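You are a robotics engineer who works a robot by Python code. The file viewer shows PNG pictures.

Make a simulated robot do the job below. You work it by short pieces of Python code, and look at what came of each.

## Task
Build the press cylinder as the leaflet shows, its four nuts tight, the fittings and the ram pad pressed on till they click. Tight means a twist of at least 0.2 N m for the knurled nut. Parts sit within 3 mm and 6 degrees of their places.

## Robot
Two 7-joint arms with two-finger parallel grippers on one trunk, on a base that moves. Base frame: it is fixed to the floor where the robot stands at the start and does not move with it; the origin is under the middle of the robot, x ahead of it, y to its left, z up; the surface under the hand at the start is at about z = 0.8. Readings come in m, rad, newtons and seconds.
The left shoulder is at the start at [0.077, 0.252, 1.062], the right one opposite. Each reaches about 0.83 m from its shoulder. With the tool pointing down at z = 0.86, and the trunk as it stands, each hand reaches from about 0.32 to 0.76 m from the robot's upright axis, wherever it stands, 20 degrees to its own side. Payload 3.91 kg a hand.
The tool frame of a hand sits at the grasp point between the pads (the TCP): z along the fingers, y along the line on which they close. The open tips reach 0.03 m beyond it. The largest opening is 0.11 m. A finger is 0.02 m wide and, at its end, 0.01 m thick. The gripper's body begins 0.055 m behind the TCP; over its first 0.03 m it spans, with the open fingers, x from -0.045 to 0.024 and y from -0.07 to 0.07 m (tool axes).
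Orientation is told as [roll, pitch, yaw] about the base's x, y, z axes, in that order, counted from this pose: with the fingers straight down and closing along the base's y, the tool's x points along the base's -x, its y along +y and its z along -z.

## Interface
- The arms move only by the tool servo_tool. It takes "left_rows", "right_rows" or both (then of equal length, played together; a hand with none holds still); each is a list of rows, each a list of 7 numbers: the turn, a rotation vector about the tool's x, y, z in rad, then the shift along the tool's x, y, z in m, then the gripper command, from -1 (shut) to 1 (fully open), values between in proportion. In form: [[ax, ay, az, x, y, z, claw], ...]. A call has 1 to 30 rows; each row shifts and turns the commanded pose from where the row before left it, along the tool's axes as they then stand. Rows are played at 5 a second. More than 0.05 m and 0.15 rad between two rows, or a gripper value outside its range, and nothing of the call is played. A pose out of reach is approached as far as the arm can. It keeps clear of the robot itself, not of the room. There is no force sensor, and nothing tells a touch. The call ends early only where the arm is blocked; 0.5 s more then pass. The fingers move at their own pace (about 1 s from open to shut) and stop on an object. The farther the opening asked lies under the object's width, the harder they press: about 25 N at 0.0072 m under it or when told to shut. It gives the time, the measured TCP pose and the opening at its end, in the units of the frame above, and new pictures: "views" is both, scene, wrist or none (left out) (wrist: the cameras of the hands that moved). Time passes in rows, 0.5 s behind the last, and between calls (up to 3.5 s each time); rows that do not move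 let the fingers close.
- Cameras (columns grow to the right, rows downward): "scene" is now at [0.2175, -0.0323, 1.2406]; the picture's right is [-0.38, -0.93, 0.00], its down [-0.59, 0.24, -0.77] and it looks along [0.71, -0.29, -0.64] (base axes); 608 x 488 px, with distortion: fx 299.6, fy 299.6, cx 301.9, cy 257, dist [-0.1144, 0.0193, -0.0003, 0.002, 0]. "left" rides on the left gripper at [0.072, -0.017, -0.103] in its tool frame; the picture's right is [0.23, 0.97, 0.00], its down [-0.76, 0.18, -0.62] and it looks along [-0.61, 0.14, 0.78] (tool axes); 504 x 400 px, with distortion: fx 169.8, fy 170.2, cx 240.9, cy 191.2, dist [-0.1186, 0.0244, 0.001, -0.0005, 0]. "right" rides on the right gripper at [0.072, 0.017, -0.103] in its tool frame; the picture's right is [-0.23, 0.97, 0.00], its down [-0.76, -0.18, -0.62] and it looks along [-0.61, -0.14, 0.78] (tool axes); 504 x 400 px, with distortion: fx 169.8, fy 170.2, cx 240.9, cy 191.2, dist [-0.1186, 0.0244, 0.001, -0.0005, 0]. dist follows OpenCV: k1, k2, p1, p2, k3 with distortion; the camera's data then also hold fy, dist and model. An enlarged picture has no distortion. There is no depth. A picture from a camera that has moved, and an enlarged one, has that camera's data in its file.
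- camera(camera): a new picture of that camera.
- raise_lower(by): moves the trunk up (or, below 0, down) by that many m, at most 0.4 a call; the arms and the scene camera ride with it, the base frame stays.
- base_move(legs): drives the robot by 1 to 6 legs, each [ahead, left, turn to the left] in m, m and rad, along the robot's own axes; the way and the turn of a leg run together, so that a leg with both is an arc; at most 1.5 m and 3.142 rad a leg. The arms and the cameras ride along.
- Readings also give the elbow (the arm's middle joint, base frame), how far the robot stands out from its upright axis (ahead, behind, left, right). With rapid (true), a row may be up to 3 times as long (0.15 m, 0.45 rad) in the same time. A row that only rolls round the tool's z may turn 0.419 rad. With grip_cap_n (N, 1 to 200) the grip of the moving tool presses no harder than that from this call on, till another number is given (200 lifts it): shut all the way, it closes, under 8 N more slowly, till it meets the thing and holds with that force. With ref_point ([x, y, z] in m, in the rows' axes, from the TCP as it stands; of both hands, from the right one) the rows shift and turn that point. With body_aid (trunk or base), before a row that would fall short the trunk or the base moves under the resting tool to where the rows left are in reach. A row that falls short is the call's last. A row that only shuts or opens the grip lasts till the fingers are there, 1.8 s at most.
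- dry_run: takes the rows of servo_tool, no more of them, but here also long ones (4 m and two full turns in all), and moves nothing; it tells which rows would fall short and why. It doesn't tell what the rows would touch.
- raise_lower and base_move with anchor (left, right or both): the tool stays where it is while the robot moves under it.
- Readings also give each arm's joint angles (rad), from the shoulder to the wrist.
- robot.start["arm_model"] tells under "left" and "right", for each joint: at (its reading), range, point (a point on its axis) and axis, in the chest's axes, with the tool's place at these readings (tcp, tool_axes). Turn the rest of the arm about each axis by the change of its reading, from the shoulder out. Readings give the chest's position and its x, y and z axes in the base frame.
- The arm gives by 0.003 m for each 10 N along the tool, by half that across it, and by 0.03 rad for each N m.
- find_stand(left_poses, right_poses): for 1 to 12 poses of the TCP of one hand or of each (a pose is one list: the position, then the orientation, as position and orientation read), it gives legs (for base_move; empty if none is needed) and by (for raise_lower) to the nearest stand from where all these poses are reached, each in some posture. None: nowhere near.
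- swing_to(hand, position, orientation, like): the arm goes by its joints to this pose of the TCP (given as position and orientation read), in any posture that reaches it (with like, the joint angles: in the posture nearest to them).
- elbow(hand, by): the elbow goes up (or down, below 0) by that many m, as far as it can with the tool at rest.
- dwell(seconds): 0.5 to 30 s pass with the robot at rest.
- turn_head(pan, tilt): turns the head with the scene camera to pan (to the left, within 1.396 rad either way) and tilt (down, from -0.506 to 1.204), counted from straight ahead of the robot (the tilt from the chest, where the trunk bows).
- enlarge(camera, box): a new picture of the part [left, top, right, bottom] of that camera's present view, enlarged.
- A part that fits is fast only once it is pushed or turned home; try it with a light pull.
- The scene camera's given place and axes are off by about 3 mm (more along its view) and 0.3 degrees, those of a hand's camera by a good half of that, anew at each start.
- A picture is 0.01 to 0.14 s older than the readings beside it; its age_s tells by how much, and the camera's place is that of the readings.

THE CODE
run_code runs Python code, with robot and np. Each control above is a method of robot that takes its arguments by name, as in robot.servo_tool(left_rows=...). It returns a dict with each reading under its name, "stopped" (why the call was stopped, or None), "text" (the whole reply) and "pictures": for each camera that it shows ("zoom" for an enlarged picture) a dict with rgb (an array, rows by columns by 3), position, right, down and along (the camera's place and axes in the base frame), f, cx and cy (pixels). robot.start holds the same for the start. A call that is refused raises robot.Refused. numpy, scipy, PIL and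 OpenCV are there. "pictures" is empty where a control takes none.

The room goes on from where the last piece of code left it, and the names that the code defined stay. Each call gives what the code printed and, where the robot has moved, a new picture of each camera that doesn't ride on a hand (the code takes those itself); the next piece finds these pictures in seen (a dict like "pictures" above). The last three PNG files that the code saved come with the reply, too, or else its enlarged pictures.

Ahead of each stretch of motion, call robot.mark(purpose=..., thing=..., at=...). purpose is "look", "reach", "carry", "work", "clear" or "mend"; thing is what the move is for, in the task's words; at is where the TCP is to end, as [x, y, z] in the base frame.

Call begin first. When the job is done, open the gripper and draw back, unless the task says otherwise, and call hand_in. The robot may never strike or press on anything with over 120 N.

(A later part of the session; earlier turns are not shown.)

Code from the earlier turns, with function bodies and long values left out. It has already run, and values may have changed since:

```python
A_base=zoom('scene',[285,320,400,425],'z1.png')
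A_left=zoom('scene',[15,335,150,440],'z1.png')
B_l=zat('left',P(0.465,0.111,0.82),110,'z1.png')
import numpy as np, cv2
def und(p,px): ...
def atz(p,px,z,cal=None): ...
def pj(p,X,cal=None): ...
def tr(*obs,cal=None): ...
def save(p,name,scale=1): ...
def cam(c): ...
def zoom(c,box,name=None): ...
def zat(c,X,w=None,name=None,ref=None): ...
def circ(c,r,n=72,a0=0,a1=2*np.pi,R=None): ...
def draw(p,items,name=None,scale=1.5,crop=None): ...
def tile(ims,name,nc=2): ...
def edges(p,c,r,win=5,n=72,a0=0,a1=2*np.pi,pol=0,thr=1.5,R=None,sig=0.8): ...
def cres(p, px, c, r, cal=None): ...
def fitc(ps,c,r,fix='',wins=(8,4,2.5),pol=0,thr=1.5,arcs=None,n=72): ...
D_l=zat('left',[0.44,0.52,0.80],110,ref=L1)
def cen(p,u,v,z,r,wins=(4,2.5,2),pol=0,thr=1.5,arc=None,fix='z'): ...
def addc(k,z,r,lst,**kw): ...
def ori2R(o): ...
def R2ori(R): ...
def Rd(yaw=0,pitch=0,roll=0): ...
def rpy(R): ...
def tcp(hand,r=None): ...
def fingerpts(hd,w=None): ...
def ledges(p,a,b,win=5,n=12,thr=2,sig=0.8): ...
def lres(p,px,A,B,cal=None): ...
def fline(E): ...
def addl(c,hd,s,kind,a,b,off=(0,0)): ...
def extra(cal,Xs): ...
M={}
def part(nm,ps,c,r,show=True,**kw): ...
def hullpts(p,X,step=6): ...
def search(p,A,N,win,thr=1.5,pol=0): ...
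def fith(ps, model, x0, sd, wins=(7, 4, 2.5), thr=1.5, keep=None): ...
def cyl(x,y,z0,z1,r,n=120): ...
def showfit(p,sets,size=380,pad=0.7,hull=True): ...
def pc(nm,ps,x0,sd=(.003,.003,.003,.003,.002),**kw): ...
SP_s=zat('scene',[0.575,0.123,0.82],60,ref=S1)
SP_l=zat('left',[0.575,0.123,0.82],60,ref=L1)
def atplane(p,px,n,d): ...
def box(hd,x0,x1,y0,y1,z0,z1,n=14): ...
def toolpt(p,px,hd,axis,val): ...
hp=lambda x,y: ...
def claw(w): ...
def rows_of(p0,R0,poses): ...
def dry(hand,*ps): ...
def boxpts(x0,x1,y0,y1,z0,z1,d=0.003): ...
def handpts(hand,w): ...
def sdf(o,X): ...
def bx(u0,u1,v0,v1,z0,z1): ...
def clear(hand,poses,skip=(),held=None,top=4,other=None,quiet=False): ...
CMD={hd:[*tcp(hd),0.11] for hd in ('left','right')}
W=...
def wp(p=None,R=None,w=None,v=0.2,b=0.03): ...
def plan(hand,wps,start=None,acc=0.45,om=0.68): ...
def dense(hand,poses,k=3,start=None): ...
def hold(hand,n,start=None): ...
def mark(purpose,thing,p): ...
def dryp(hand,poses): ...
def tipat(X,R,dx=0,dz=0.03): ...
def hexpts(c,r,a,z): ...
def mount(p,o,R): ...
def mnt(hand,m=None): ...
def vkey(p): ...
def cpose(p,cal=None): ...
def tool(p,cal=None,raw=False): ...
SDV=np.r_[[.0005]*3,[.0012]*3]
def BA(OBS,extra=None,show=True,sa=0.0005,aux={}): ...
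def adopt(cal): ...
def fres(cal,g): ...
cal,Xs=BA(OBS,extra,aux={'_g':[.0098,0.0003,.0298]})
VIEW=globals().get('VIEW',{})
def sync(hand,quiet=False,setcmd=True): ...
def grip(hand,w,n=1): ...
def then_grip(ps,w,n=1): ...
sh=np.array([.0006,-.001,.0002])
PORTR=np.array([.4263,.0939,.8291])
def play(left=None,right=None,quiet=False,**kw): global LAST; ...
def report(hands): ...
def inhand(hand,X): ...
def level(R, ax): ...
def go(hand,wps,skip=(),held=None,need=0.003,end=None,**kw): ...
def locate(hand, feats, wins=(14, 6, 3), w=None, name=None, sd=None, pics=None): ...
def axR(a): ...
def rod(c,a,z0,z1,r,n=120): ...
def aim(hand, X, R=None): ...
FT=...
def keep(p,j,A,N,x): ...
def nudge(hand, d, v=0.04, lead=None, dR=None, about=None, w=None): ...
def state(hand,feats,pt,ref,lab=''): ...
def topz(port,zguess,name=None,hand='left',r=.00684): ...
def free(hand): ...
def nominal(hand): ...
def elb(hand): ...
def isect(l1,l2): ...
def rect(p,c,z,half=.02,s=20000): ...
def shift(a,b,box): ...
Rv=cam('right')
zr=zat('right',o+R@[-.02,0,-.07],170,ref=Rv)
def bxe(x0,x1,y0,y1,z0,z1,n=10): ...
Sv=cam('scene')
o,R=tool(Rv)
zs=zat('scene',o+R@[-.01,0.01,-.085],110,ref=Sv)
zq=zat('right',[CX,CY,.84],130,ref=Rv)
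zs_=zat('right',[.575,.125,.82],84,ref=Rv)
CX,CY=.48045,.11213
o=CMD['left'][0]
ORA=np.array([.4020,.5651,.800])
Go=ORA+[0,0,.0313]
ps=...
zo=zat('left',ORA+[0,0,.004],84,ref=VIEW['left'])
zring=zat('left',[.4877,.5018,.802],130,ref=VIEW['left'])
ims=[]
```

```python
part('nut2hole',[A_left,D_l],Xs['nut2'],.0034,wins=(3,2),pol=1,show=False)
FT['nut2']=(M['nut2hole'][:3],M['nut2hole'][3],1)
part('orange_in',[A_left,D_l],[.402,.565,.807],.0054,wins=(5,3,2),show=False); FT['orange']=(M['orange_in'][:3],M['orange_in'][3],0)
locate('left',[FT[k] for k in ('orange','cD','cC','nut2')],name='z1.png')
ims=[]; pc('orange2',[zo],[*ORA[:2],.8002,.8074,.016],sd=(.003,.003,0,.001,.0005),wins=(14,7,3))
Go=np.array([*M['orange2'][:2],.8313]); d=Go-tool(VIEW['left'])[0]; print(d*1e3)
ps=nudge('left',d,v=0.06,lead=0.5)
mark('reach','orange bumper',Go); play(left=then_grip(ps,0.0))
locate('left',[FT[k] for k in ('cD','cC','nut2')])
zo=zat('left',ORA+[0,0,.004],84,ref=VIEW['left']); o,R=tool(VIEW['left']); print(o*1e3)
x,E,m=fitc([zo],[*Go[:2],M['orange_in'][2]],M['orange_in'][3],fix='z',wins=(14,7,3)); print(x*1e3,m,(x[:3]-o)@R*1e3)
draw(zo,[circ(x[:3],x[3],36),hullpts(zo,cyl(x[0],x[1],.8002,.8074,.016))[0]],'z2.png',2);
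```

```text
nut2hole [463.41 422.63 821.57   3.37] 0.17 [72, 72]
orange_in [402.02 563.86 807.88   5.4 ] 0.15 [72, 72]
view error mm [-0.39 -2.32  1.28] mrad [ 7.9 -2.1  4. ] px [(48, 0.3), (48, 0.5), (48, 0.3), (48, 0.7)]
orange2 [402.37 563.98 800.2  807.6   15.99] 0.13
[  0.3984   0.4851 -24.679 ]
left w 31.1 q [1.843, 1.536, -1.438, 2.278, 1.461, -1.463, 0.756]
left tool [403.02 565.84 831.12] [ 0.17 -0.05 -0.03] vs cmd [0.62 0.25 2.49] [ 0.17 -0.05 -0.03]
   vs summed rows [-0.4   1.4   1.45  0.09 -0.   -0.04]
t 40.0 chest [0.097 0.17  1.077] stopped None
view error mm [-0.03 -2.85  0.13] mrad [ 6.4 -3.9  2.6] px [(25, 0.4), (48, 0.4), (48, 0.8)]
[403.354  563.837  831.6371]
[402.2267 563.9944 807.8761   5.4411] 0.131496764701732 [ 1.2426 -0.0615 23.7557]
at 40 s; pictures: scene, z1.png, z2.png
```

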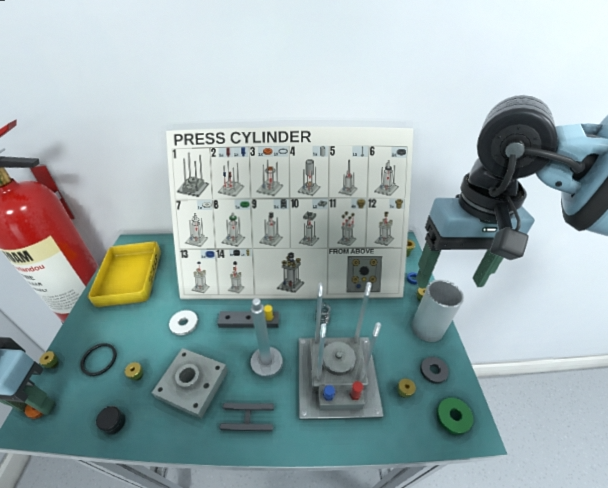

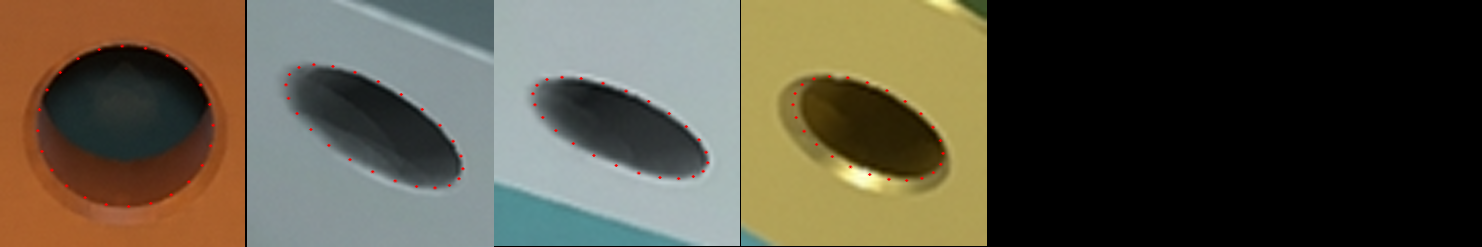

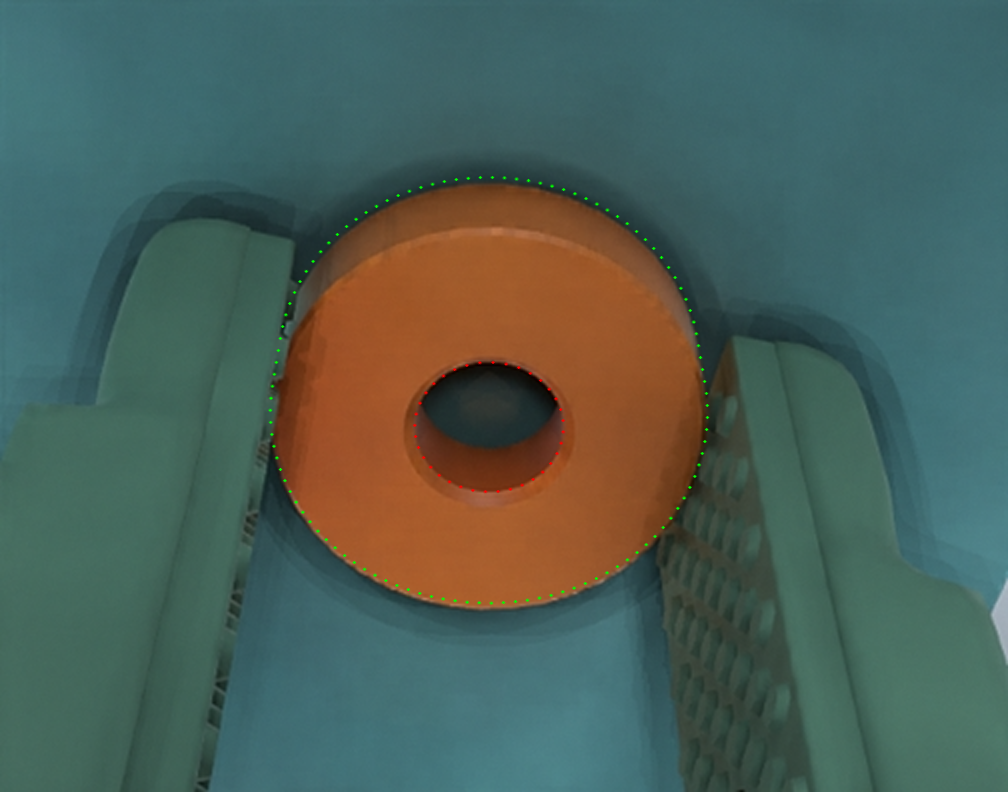

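```python
hbo=np.array([.0008,0,.0314]); W.pop('orange'); nominal('left'); o=CMD['left'][0]; Rn=Rd()
T=np.array([CX,CY,.8845])-Rn@hbo
heldp=hbo+cyl(0,0,-.008,0,.016,24)
ps=go('left',[wp(o+[0,0,.03],v=0.12,b=0.025),wp([.45,.36,1.0],Rn,b=0.1),wp([T[0],T[1]+.004,1.03],b=0.04),wp(T,v=0.11)],held=(.031,heldp),skip=('table',))
mark('carry','orange bumper',T-[0,0,.043]); play(left=ps)
FT['redTop']=(PORTR+[0,0,.030],.00684,0); FT['boss']=(np.array([CX,CY,.8397]),.0246,0)
locate('left',[FT[k] for k in ('grey','cA','cB','blueTop','redTop')],name='z1.png'); free('left')
o,R=tool(VIEW['left']); t=o+R@hbo; print('bumper bottom - axis',(t-[CX,CY,.8412])*1e3,rpy(R))
zo=zat('left',[CX,CY,.865],130,ref=VIEW['left']); draw(zo,[circ([CX,CY,.8397],.0246),circ([CX,CY,.8458],.0049,24),hullpts(zo,cyl(t[0],t[1],t[2],t[2]+.0075,.016))[0]],'z2.png',2); save(VIEW['left'],'l.png',2)
```

```text
left clearance: rodBR/rail@62 7.6, rodBL/rail@62 7.6, rodFR/rail@62 8.5, rodFL/rail@62 8.5
21 rows; every row is in reach
left w 30.9 q [2.236, 0.091, -1.576, 1.639, 1.679, -1.564, 1.557]
left tool [482.35 111.6  917.08] [-0.19 -0.03  0.03] vs cmd [ 1.1  -0.53  1.18] [-0.19 -0.03  0.03]
   vs summed rows [ 0.16  0.06  0.93 -0.08 -0.    0.06]
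t 44.7 chest [0.096 0.17  1.079] stopped None
view error mm [ 0.21 -0.9  -0.44] mrad [ 0.2 -0.1 -0.4] px [(48, 0.2), (48, 0.3), (48, 0.4), (48, 0.6), (47, 0.4)]
bumper bottom - axis [ 1.3458 -1.5392 44.0515] [-0.18 -0.03  0.01]
at 45 s; pictures: scene, z1.png, z2.png, l.png
```

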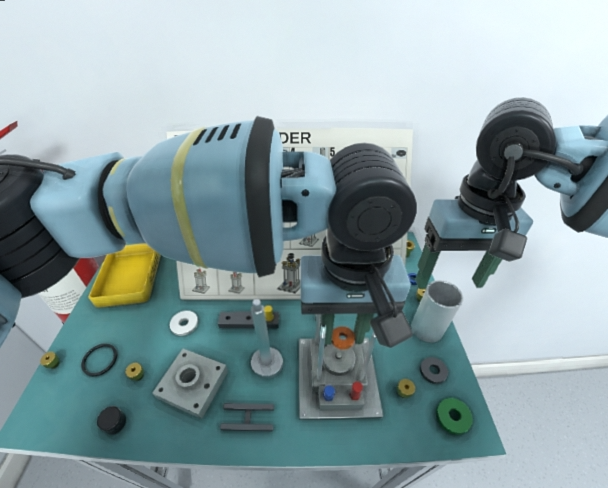

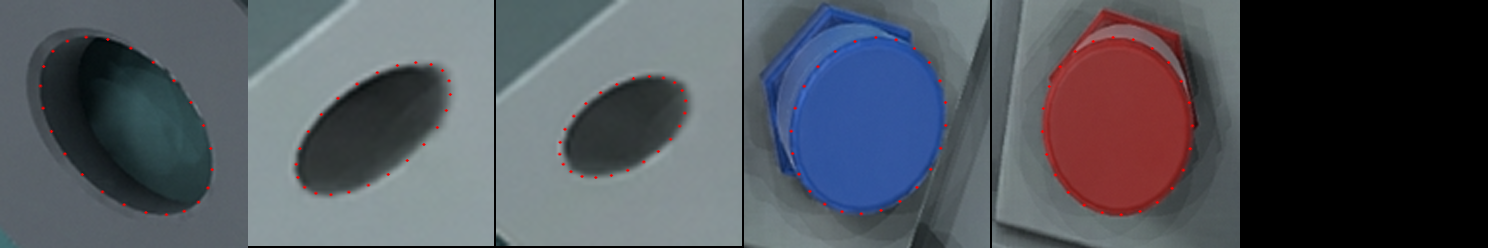

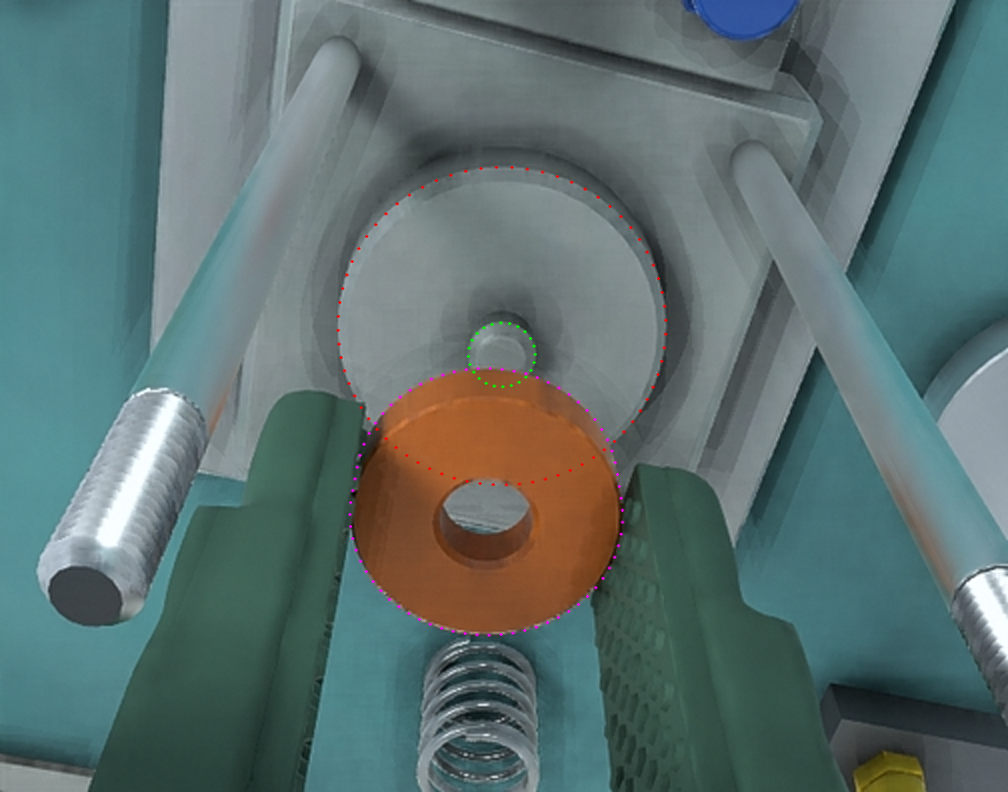

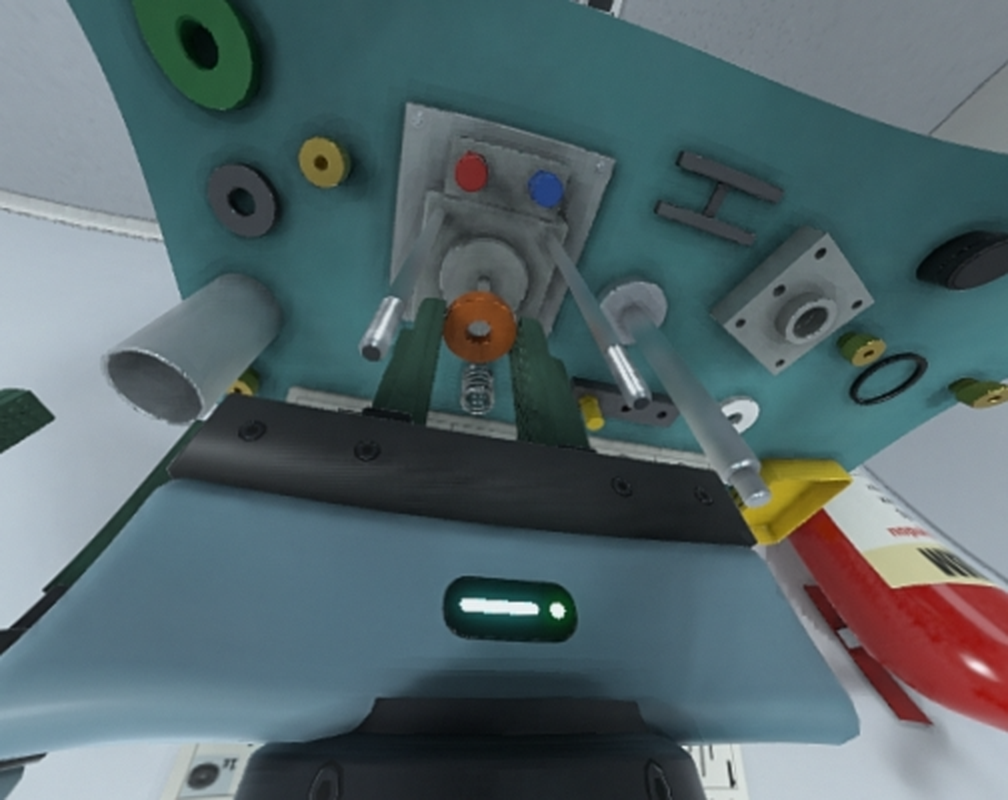

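```python
FB=('grey','cA','cB','blueTop','redTop')
mark('carry','orange bumper',T-[0,0,.043])
play(left=nudge('left',[-.00135,.0015,-.019],lead=0.3,v=0.04))
o,R,t=state('left',FB,hbo,np.array([CX,CY,.8412])); e=t-[CX,CY,.8412]
if abs(e[2]-.025)<.0015 and np.hypot(*e[:2])<.0015:
    play(left=nudge('left',[-e[0]*.7,-e[1]*.7,-(e[2]-.0078)],lead=0.5,v=0.025))
    o,R,t=state('left',FB,hbo,np.array([CX,CY,.8412]))
zo=zat('left',[CX,CY,.85],110,ref=VIEW['left']); ov=[circ([CX,CY,.8397],.0246),circ([CX,CY,.8458],.0049,24)]
zs=zat('scene',[CX,CY,.85],60); zr=zat('right',[CX,CY,.85],100)
tile([draw(z,ov+[hullpts(z,cyl(t[0],t[1],t[2],t[2]+.0075,.016))[0]],scale=1.2) for z in (zo,zs,zr)],'z2.png',3)
```

```text
left w 30.9 q [2.204, 0.098, -1.597, 1.655, 1.646, -1.541, 1.566]
left tool [480.23 112.77 896.07] [-0.22 -0.03 -0.08] vs cmd [ 0.33 -0.86 -0.83] [-0.22 -0.03 -0.08]
   vs summed rows [-0.62 -0.23 -1.08 -0.12  0.   -0.06]
t 45.7 chest [0.096 0.17  1.079] stopped None
view error mm [ 0.87 -0.41  1.21] mrad [ 1.6 -0.2  1. ] px [(48, 0.1), (48, 0.3), (48, 0.4), (47, 0.8), (47, 0.6)]
 point-ref mm [-0.12  0.41 24.72]
left w 30.9 q [2.175, 0.099, -1.618, 1.66, 1.614, -1.52, 1.567]
left tool [480.74 114.54 879.31] [-0.2   0.02 -0.01] vs cmd [ 0.75  1.2  -0.67] [-0.2   0.02 -0.01]
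   vs summed rows [-0.2   1.85 -0.92 -0.09  0.05  0.01]
t 46.7 chest [0.096 0.17  1.079] stopped None
view error mm [ 0.22 -1.01  0.07] mrad [ 1.4 -1.3  0.1] px [(48, 0.1), (48, 0.4), (48, 0.5), (48, 0.7), (48, 0.4)]
 point-ref mm [-0.13  1.49  6.9 ]
at 47 s; pictures: scene
```

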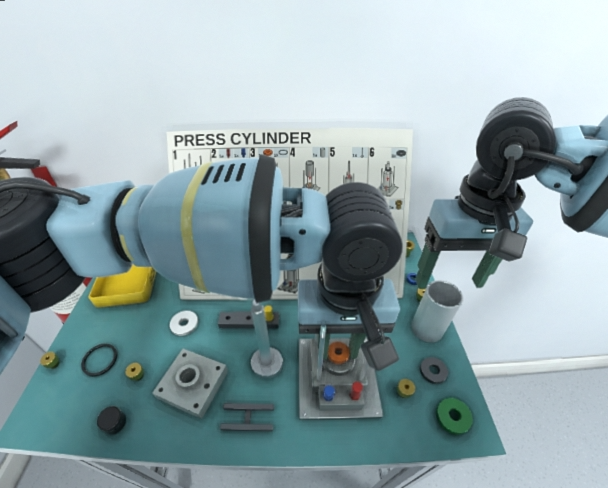

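View /workdir/runs/start0/z2.png

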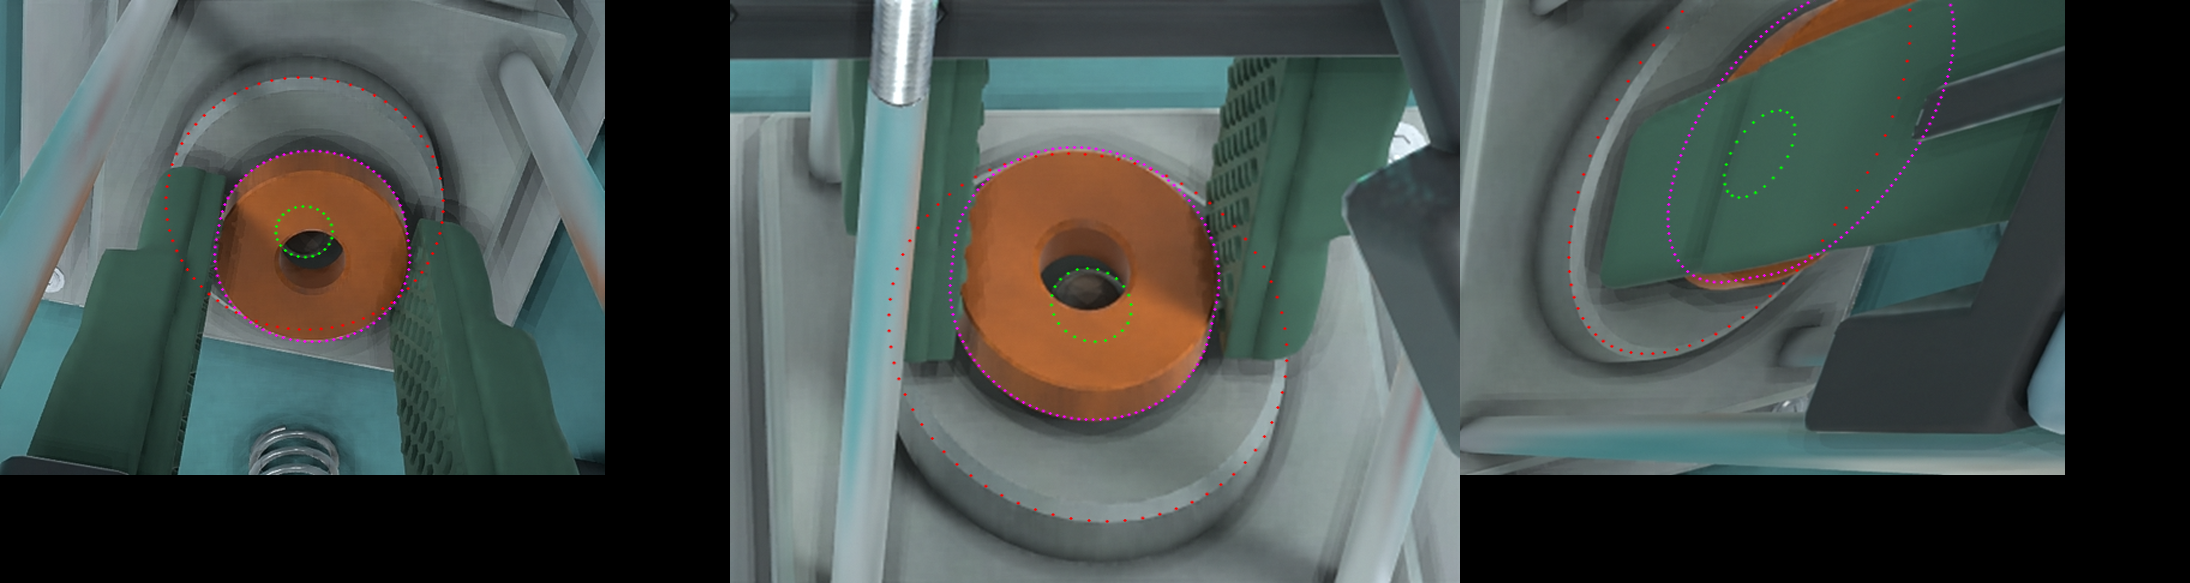

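```python
mark('carry','orange bumper',T-[0,0,.043])
play(left=nudge('left',[.0001,-.0012,-.0065],lead=0.25,v=0.02))
o,R,t=state('left',FB,hbo,np.array([CX,CY,.8412])); e=t-[CX,CY,.8412]
zo=zat('left',[CX,CY,.85],84,ref=VIEW['left']); zs=zat('scene',[CX,CY,.85],60)
tile([draw(z,ov+[hullpts(z,cyl(t[0],t[1],t[2],t[2]+.0075,.016))[0]],scale=1.2) for z in (zo,zs)],'z2.png',2)
ims=[]
pc('ringC',[A_left,D_l],[.4877,.5018,.8005,.8042,.02956],wins=(4,3,2))
x,E,m=fitc([A_left,D_l],[*M['ringC'][:2],.8025],.0245,fix='xyz',wins=(5,3,2)); print('ring inner',x*1e3,m)
tile(ims+[showfit(p,[circ([*x[:2],M['ringC'][3]],.025,36),circ([*x[:2],M['ringC'][2]],.025,36)],600,hull=False) for p in (A_left,D_l)],'z1.png',2)
```

```text
left w 30.9 q [2.164, 0.094, -1.625, 1.655, 1.604, -1.513, 1.567]
left tool [481.6  112.7  873.46] [-0.19 -0.02  0.02] vs cmd [ 1.52  0.55 -0.02] [-0.19 -0.02  0.02]
   vs summed rows [ 0.56  1.22 -0.27 -0.09  0.01  0.04]
t 47.5 chest [0.096 0.17  1.079] stopped None
view error mm [-0.44 -0.79 -0.13] mrad [ 1.3  0.1 -0.2] px [(48, 0.2), (48, 0.4), (48, 0.5), (47, 1.0), (48, 0.5)]
 point-ref mm [-0.1  -0.17  0.74]
ringC [487.68 501.21 800.57 804.38  29.48] 0.13
ring inner [487.6839 501.2094 802.5     23.9113] 0.5239144221498362
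at 48 s; pictures: scene, z2.png, z1.png
```

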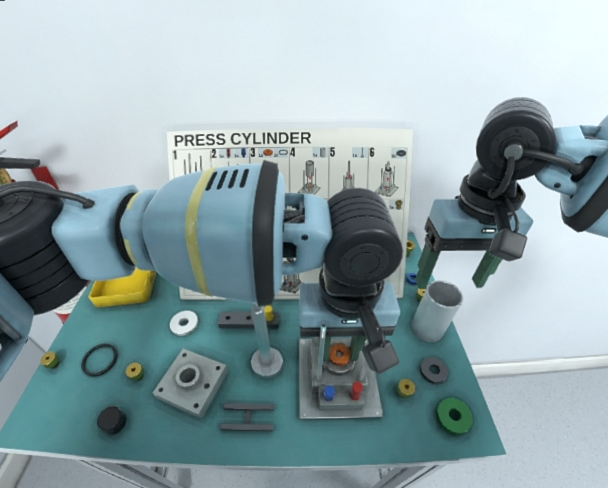

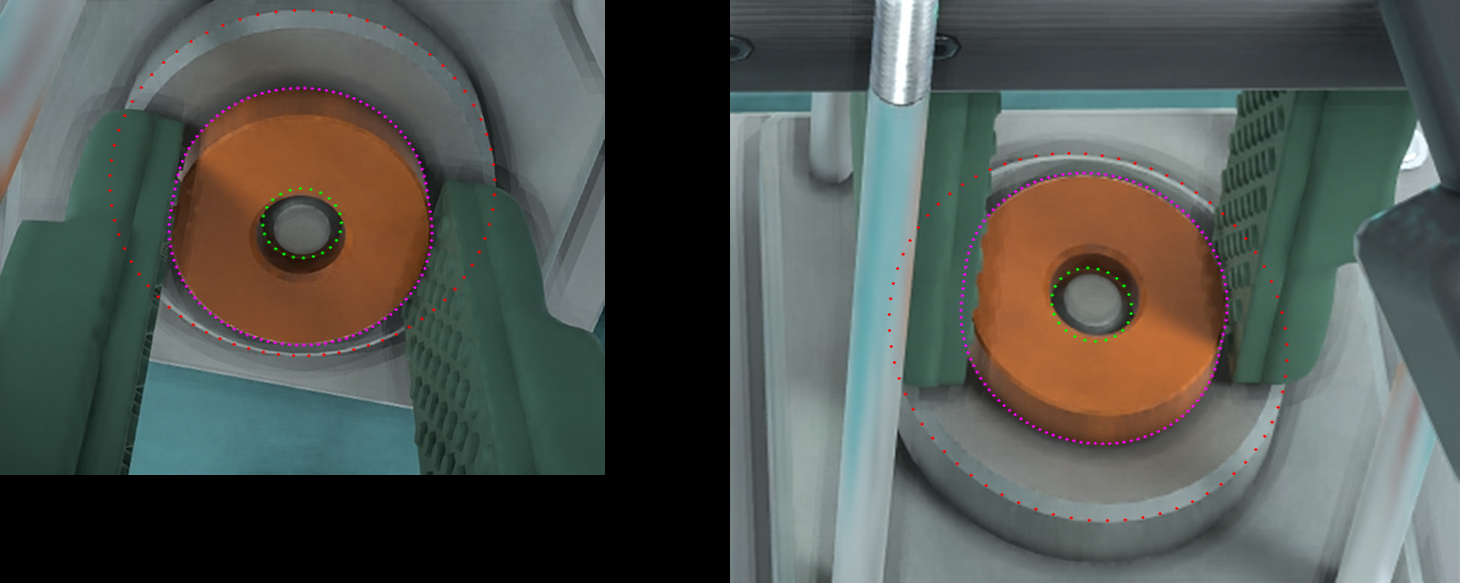

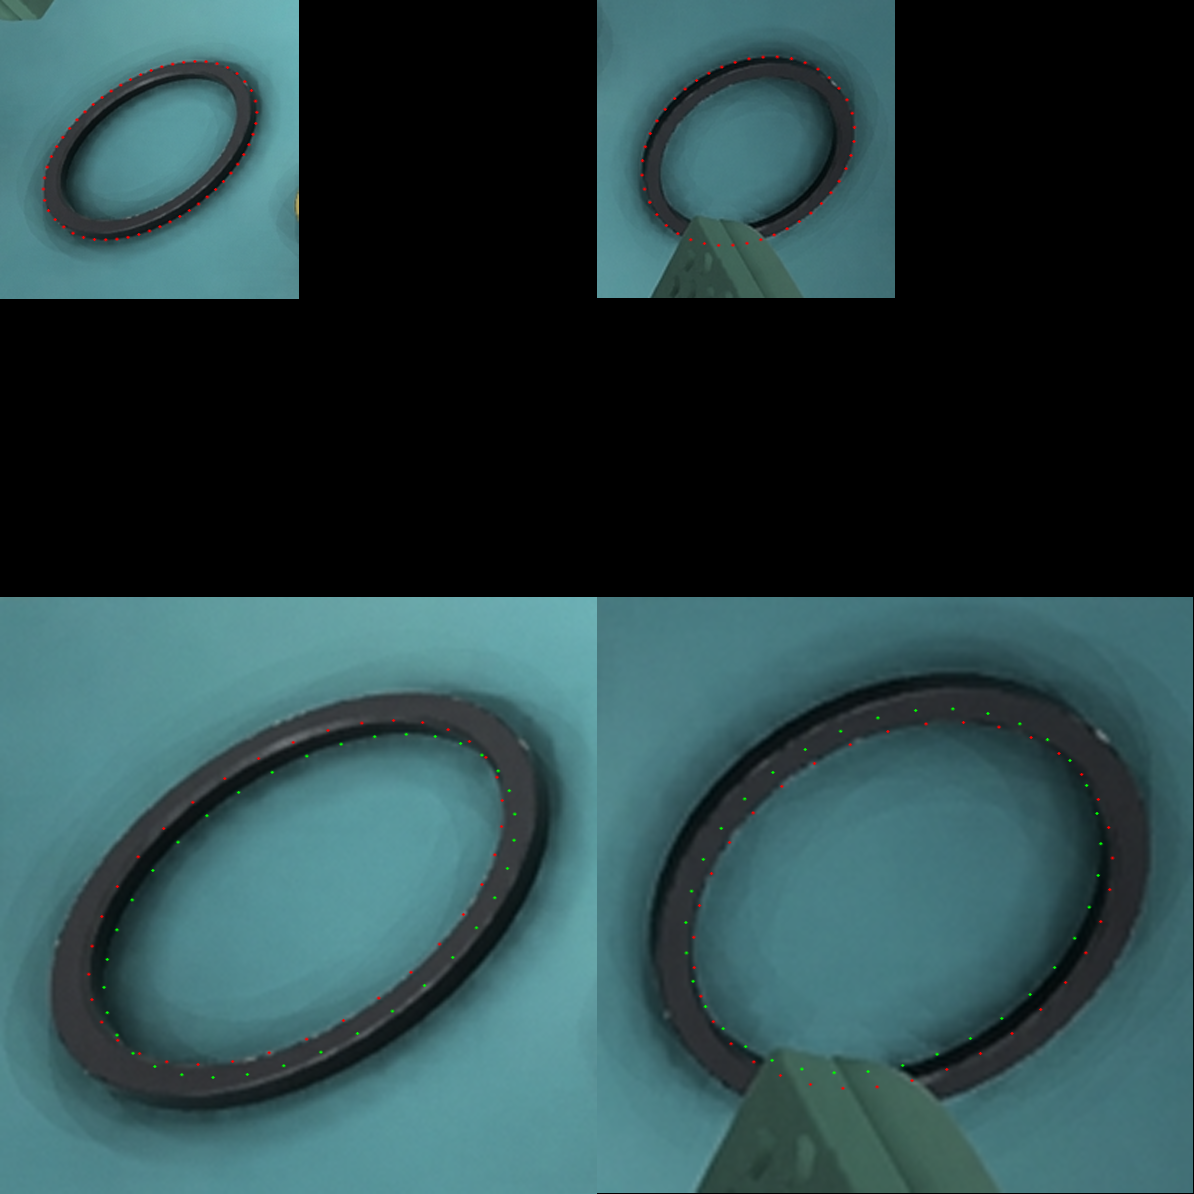

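```python
W['orange']=('c',CX,CY,.841,.8492,.016)
o=CMD['left'][0].copy(); ps0=plan('left',[wp(o+[0,0,.0005],w=0.040,b=0.0005),wp(o+[0,0,.045],v=0.1,b=0.01)])
nominal('left'); o=CMD['left'][0].copy(); RING=np.array([.4877,.5012,.800]); Go=RING+[0,0,.0308]
ps=go('left',[wp(o+[0,0,.0005],w=0.040,b=0.0005),wp(o+[0,0,.04],v=0.1,b=0.01),wp(o+[0,0,.15],w=0.045,b=0.04),wp([.478,.36,1.01],Rd(),0.06,b=0.1),wp(Go+[0,-.005,.08],w=0.072,b=0.04),wp(Go+[0,0,.016],v=0.12)],skip=('orange','boss'),need=0.001)
mark('reach','black ring',Go); play(left=ps); free('left')
locate('left',[FT[k] for k in ('cD','cC','cA','nut2')],sd=SDV*[1,1,1,2,2,2])
zring=zat('left',RING,130,ref=VIEW['left'])
x,E,m=fitc([zring],[*RING[:2],.804],.0250,fix='zr',wins=(10,5,3),arcs=[(np.radians(110),np.radians(250))]); print(x*1e3,m)
ims=[]; pc('ring2',[zring],[*RING[:2],.8003,.8039,.0295],sd=(.003,.003,0,0,.0005),wins=(14,7,3))
zs=zat('scene',[CX,CY,.85],60); tile([draw(zring,[hullpts(zring,cyl(*M['ring2']))[0]],scale=1.5),zs],'z1.png'); print(tool(VIEW['left'])[0]*1e3)
```

```text
left clearance: rodFR/house@5 3.0, rodBR/house@0 3.0, rodFL/house@5 3.0, rodBL/house@0 3.1
22 rows; every row is in reach
left w 71.8 q [2.03, 1.196, -1.56, 2.059, 1.504, -1.517, 0.873]
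left tool [487.13 501.74 844.83] [-0.13  0.1  -0.23] vs cmd [-0.57  0.54 -1.97] [-0.13  0.1  -0.23]
   vs summed rows [-1.45  0.89 -1.44 -0.05  0.13 -0.18]
t 52.7 chest [0.096 0.17  1.079] stopped None
view error mm [ 0.19 -0.44  1.24] mrad [4.6 0.4 0.5] px [(48, 0.2), (48, 0.4), (45, 1.2)]
[489.8556 501.3103 804.      25.    ] 0.5583588056891836
ring2 [488.17 501.6  800.3  803.9   29.66] 0.16
[487.2768 501.824  846.1241]
at 53 s; pictures: scene, z1.png
```

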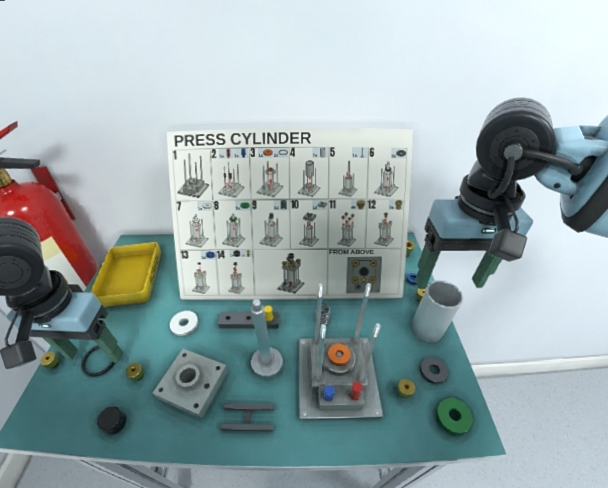

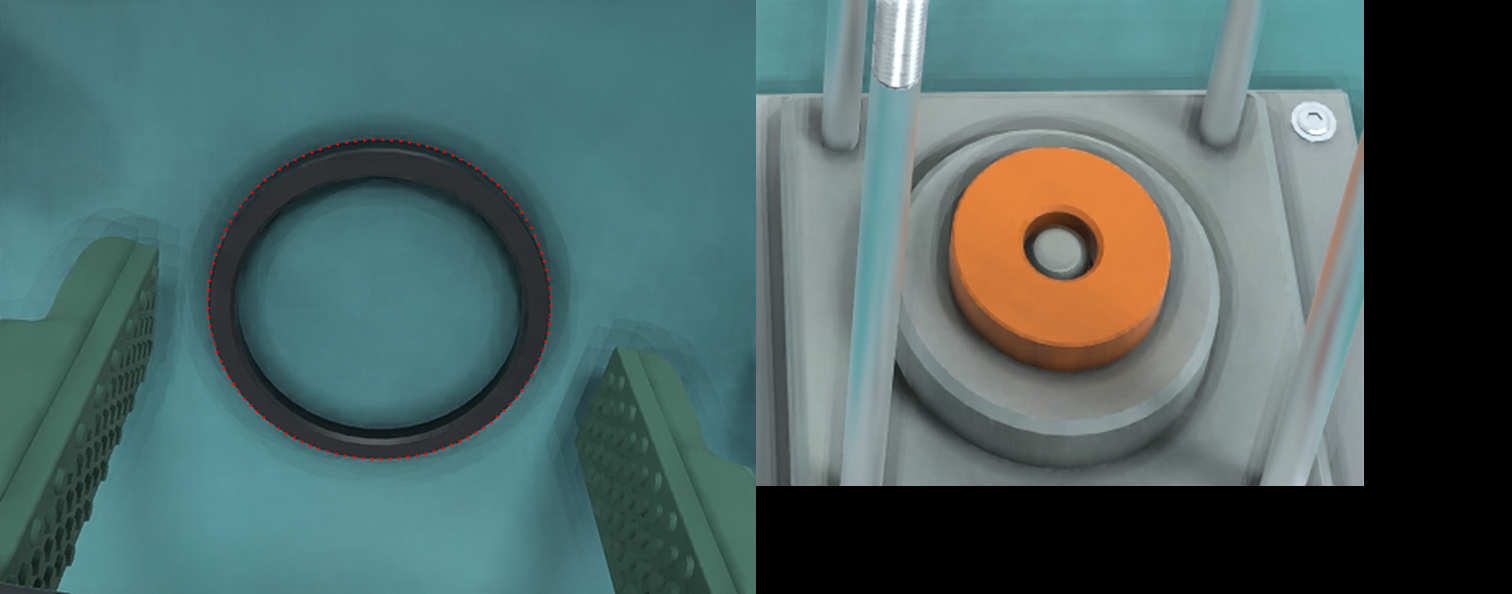

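```python
ps=nudge('left',[.0005,-.0002,-.0146],v=0.04,lead=0.5)
mark('reach','black ring',Go); play(left=then_grip(ps,0.0))
locate('left',[FT[k] for k in ('cD','cC','cA','nut2')],sd=SDV*[1,1,1,2,2,2]); o,R=tool(VIEW['left']); print(o*1e3)
zring=zat('left',RING,130,ref=VIEW['left'])
def nofing(p,j,A,N,x): return np.abs(N[:,1])>0.55
ims=[]; pc('ring2',[zring],[*RING[:2],.8003,.8039,.0295],sd=(.003,.003,0,0,.0005),wins=(14,7,3),keep=nofing)
print('in hand',(M['ring2'][:3]-o)@R*1e3)
zs=zat('scene',RING,90); tile([draw(zring,[hullpts(zring,cyl(*M['ring2']))[0]],scale=1.5),zs],'z1.png')
```

```text
left w 58.0 q [2.0, 1.192, -1.569, 2.049, 1.478, -1.489, 0.866]
left tool [488.6  504.18 830.96] [-0.12  0.08 -0.18] vs cmd [ 0.4   3.18 -1.24] [-0.12  0.08 -0.18]
   vs summed rows [-0.48  3.55 -0.71 -0.04  0.11 -0.13]
t 54.5 chest [0.096 0.17  1.079] stopped None
view error mm [ 0.13 -1.51  0.95] mrad [ 5.6  0.7 -0.2] px [(48, 0.4), (48, 0.4), (36, 0.9)]
[488.6639 503.2403 831.954 ]
ring2 [488.49 503.55 800.3  803.9   29.8 ] 0.15
in hand [ 0.1109  0.1963 31.6552]
at 55 s; pictures: scene, z1.png
```

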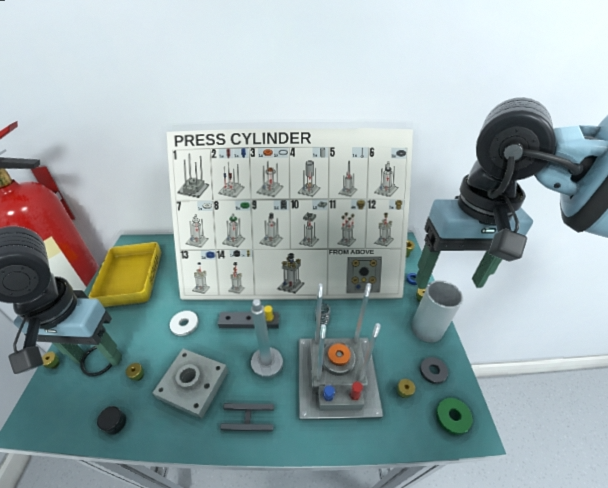

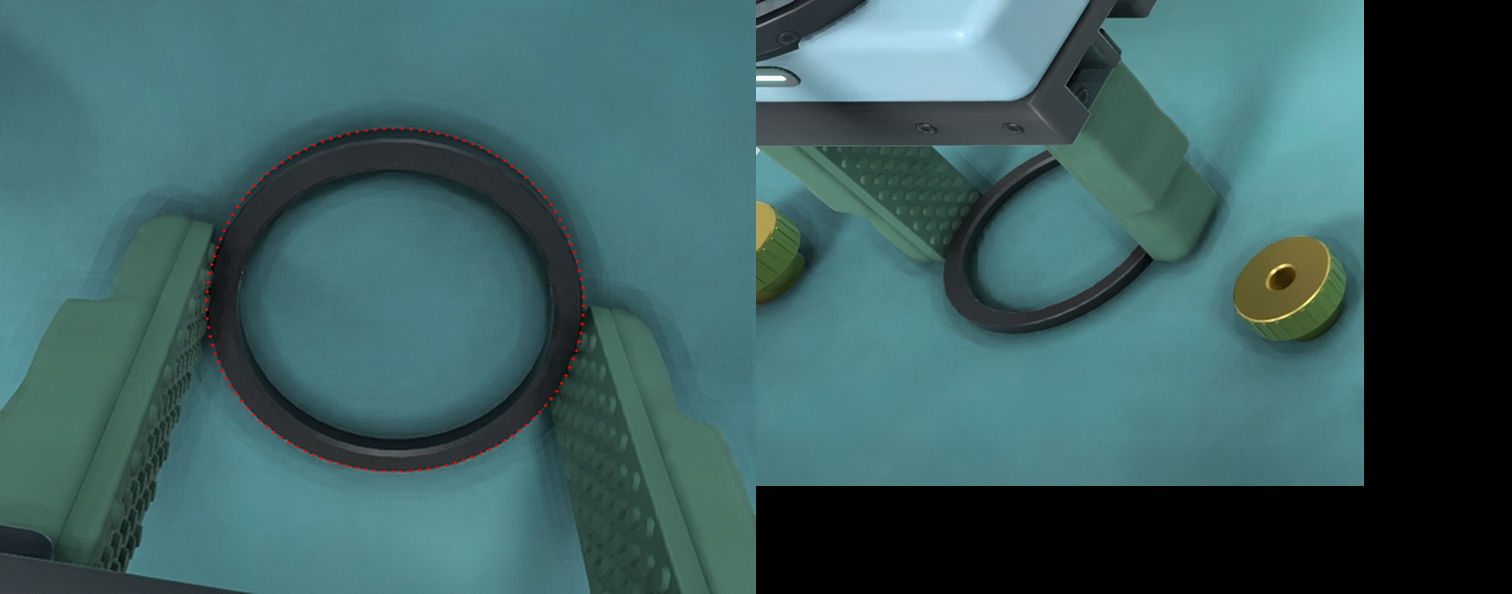

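```python
hbr=np.array([.00065,0,.0305]); W.pop('ring'); nominal('left'); o=CMD['left'][0]
T=np.array([CX-.0006,CY+.0003,.8845])-Rn@hbr
heldp=hbr+cyl(0,0,-.004,0,.0295,48)
ps=go('left',[wp(o+[0,0,.035],v=0.12,b=0.025),wp([.478,.36,1.0],Rn,b=0.09),wp([T[0],T[1]+.003,1.032],b=0.04),wp(T,v=0.11)],held=(.058,heldp),skip=('table',))
mark('carry','black ring',T-[0,0,.049]); play(left=ps)
SEAT=np.array([CX,CY,.8312]); o,R,t=state('left',FB,hbr,SEAT); free('left'); e=t-SEAT
zo=zat('left',t,140,ref=VIEW['left']); zs=zat('scene',t-[0,0,.015],75)
ov=[circ([CX,CY,.8397],.0246)]
tile([draw(z,ov+[hullpts(z,cyl(t[0],t[1],t[2],t[2]+.0036,.0295))[0]],scale=1.4) for z in (zo,zs)],'z2.png',2)
```

```text
left clearance: rodFL/held@43 7.2, rodBR/rail@56 7.3, rodFR/rail@56 7.3, rodBL/rail@56 7.3
19 rows; every row is in reach
left w 58.0 q [2.25, 0.098, -1.562, 1.648, 1.688, -1.58, 1.559]
left tool [480.84 113.02 914.95] [-0.13  0.09 -0.2 ] vs cmd [ 0.34  0.59 -0.05] [-0.13  0.09 -0.2 ]
   vs summed rows [-0.32  0.96 -0.18 -0.05  0.14 -0.17]
t 58.8 chest [0.098 0.169 1.071] stopped None
view error mm [ 0.82 -0.12 -1.45] mrad [1.6 0.6 0.7] px [(48, 0.2), (48, 0.3), (48, 0.5), (48, 0.5), (48, 0.4)]
 point-ref mm [ 0.42  0.97 51.79]
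at 59 s; pictures: scene, z2.png
```

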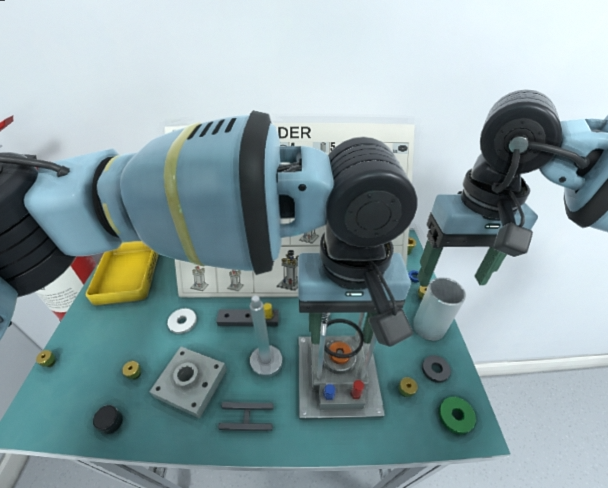

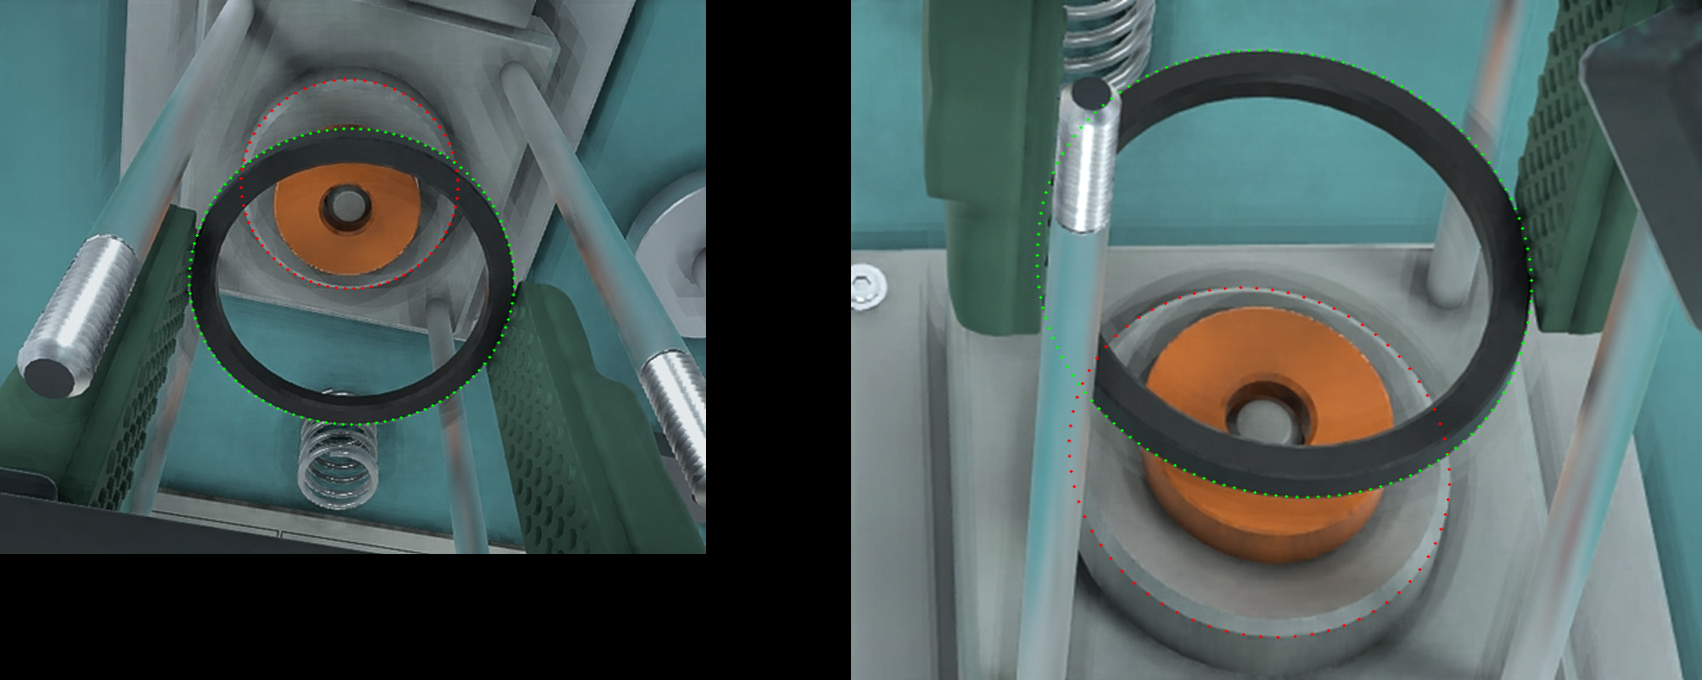

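```python
mark('carry','black ring',T-[0,0,.049])
play(left=nudge('left',[-e[0],-e[1]-.0002,-(e[2]-.012)],lead=0.2,v=0.05))
o,R,t=state('left',FB,hbr,SEAT); e=t-SEAT
if np.hypot(*e[:2])<.0016 and abs(e[2]-.012)<.002:
    play(left=nudge('left',[-e[0]*.85,-e[1]*.85,-(e[2]-.0045)],lead=0.2,v=0.02))
    o,R,t=state('left',FB,hbr,SEAT); e=t-SEAT
zo=zat('left',t,130,ref=VIEW['left']); zs=zat('scene',t,60)
tile([draw(z,ov+[hullpts(z,cyl(t[0],t[1],t[2],t[2]+.0036,.0295))[0]],scale=1.4) for z in (zo,zs)],'z2.png',2)
```

```text
left w 58.0 q [2.183, 0.094, -1.609, 1.662, 1.616, -1.531, 1.573]
left tool [479.2  112.13 873.88] [-0.17  0.05 -0.16] vs cmd [-0.88  0.87 -1.32] [-0.17  0.05 -0.16]
   vs summed rows [-1.57  1.29 -1.46 -0.09  0.1  -0.12]
t 60.1 chest [0.098 0.17  1.071] stopped None
view error mm [ 0.5  -0.8   0.25] mrad [ 2.2 -0.2  0.3] px [(48, 0.2), (48, 0.3), (48, 0.7), (48, 0.9), (47, 0.6)]
 point-ref mm [-1.41 -0.57 12.48]
left w 58.0 q [2.171, 0.093, -1.618, 1.655, 1.604, -1.522, 1.566]
left tool [480.81 112.6  866.75] [-0.04  0.19 -0.22] vs cmd [-0.47  0.86 -0.48] [-0.04  0.19 -0.22]
   vs summed rows [-1.17  1.29 -0.61  0.04  0.24 -0.18]
t 61.0 chest [0.098 0.17  1.071] stopped None
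view error mm [ 0.53 -0.97 -0.22] mrad [ 0.5 -2.7  1.2] px [(48, 0.2), (48, 0.3), (48, 0.7), (47, 0.9), (48, 0.5)]
 point-ref mm [ 0.47 -0.36  5.03]
at 61 s; pictures: scene, z2.png
```

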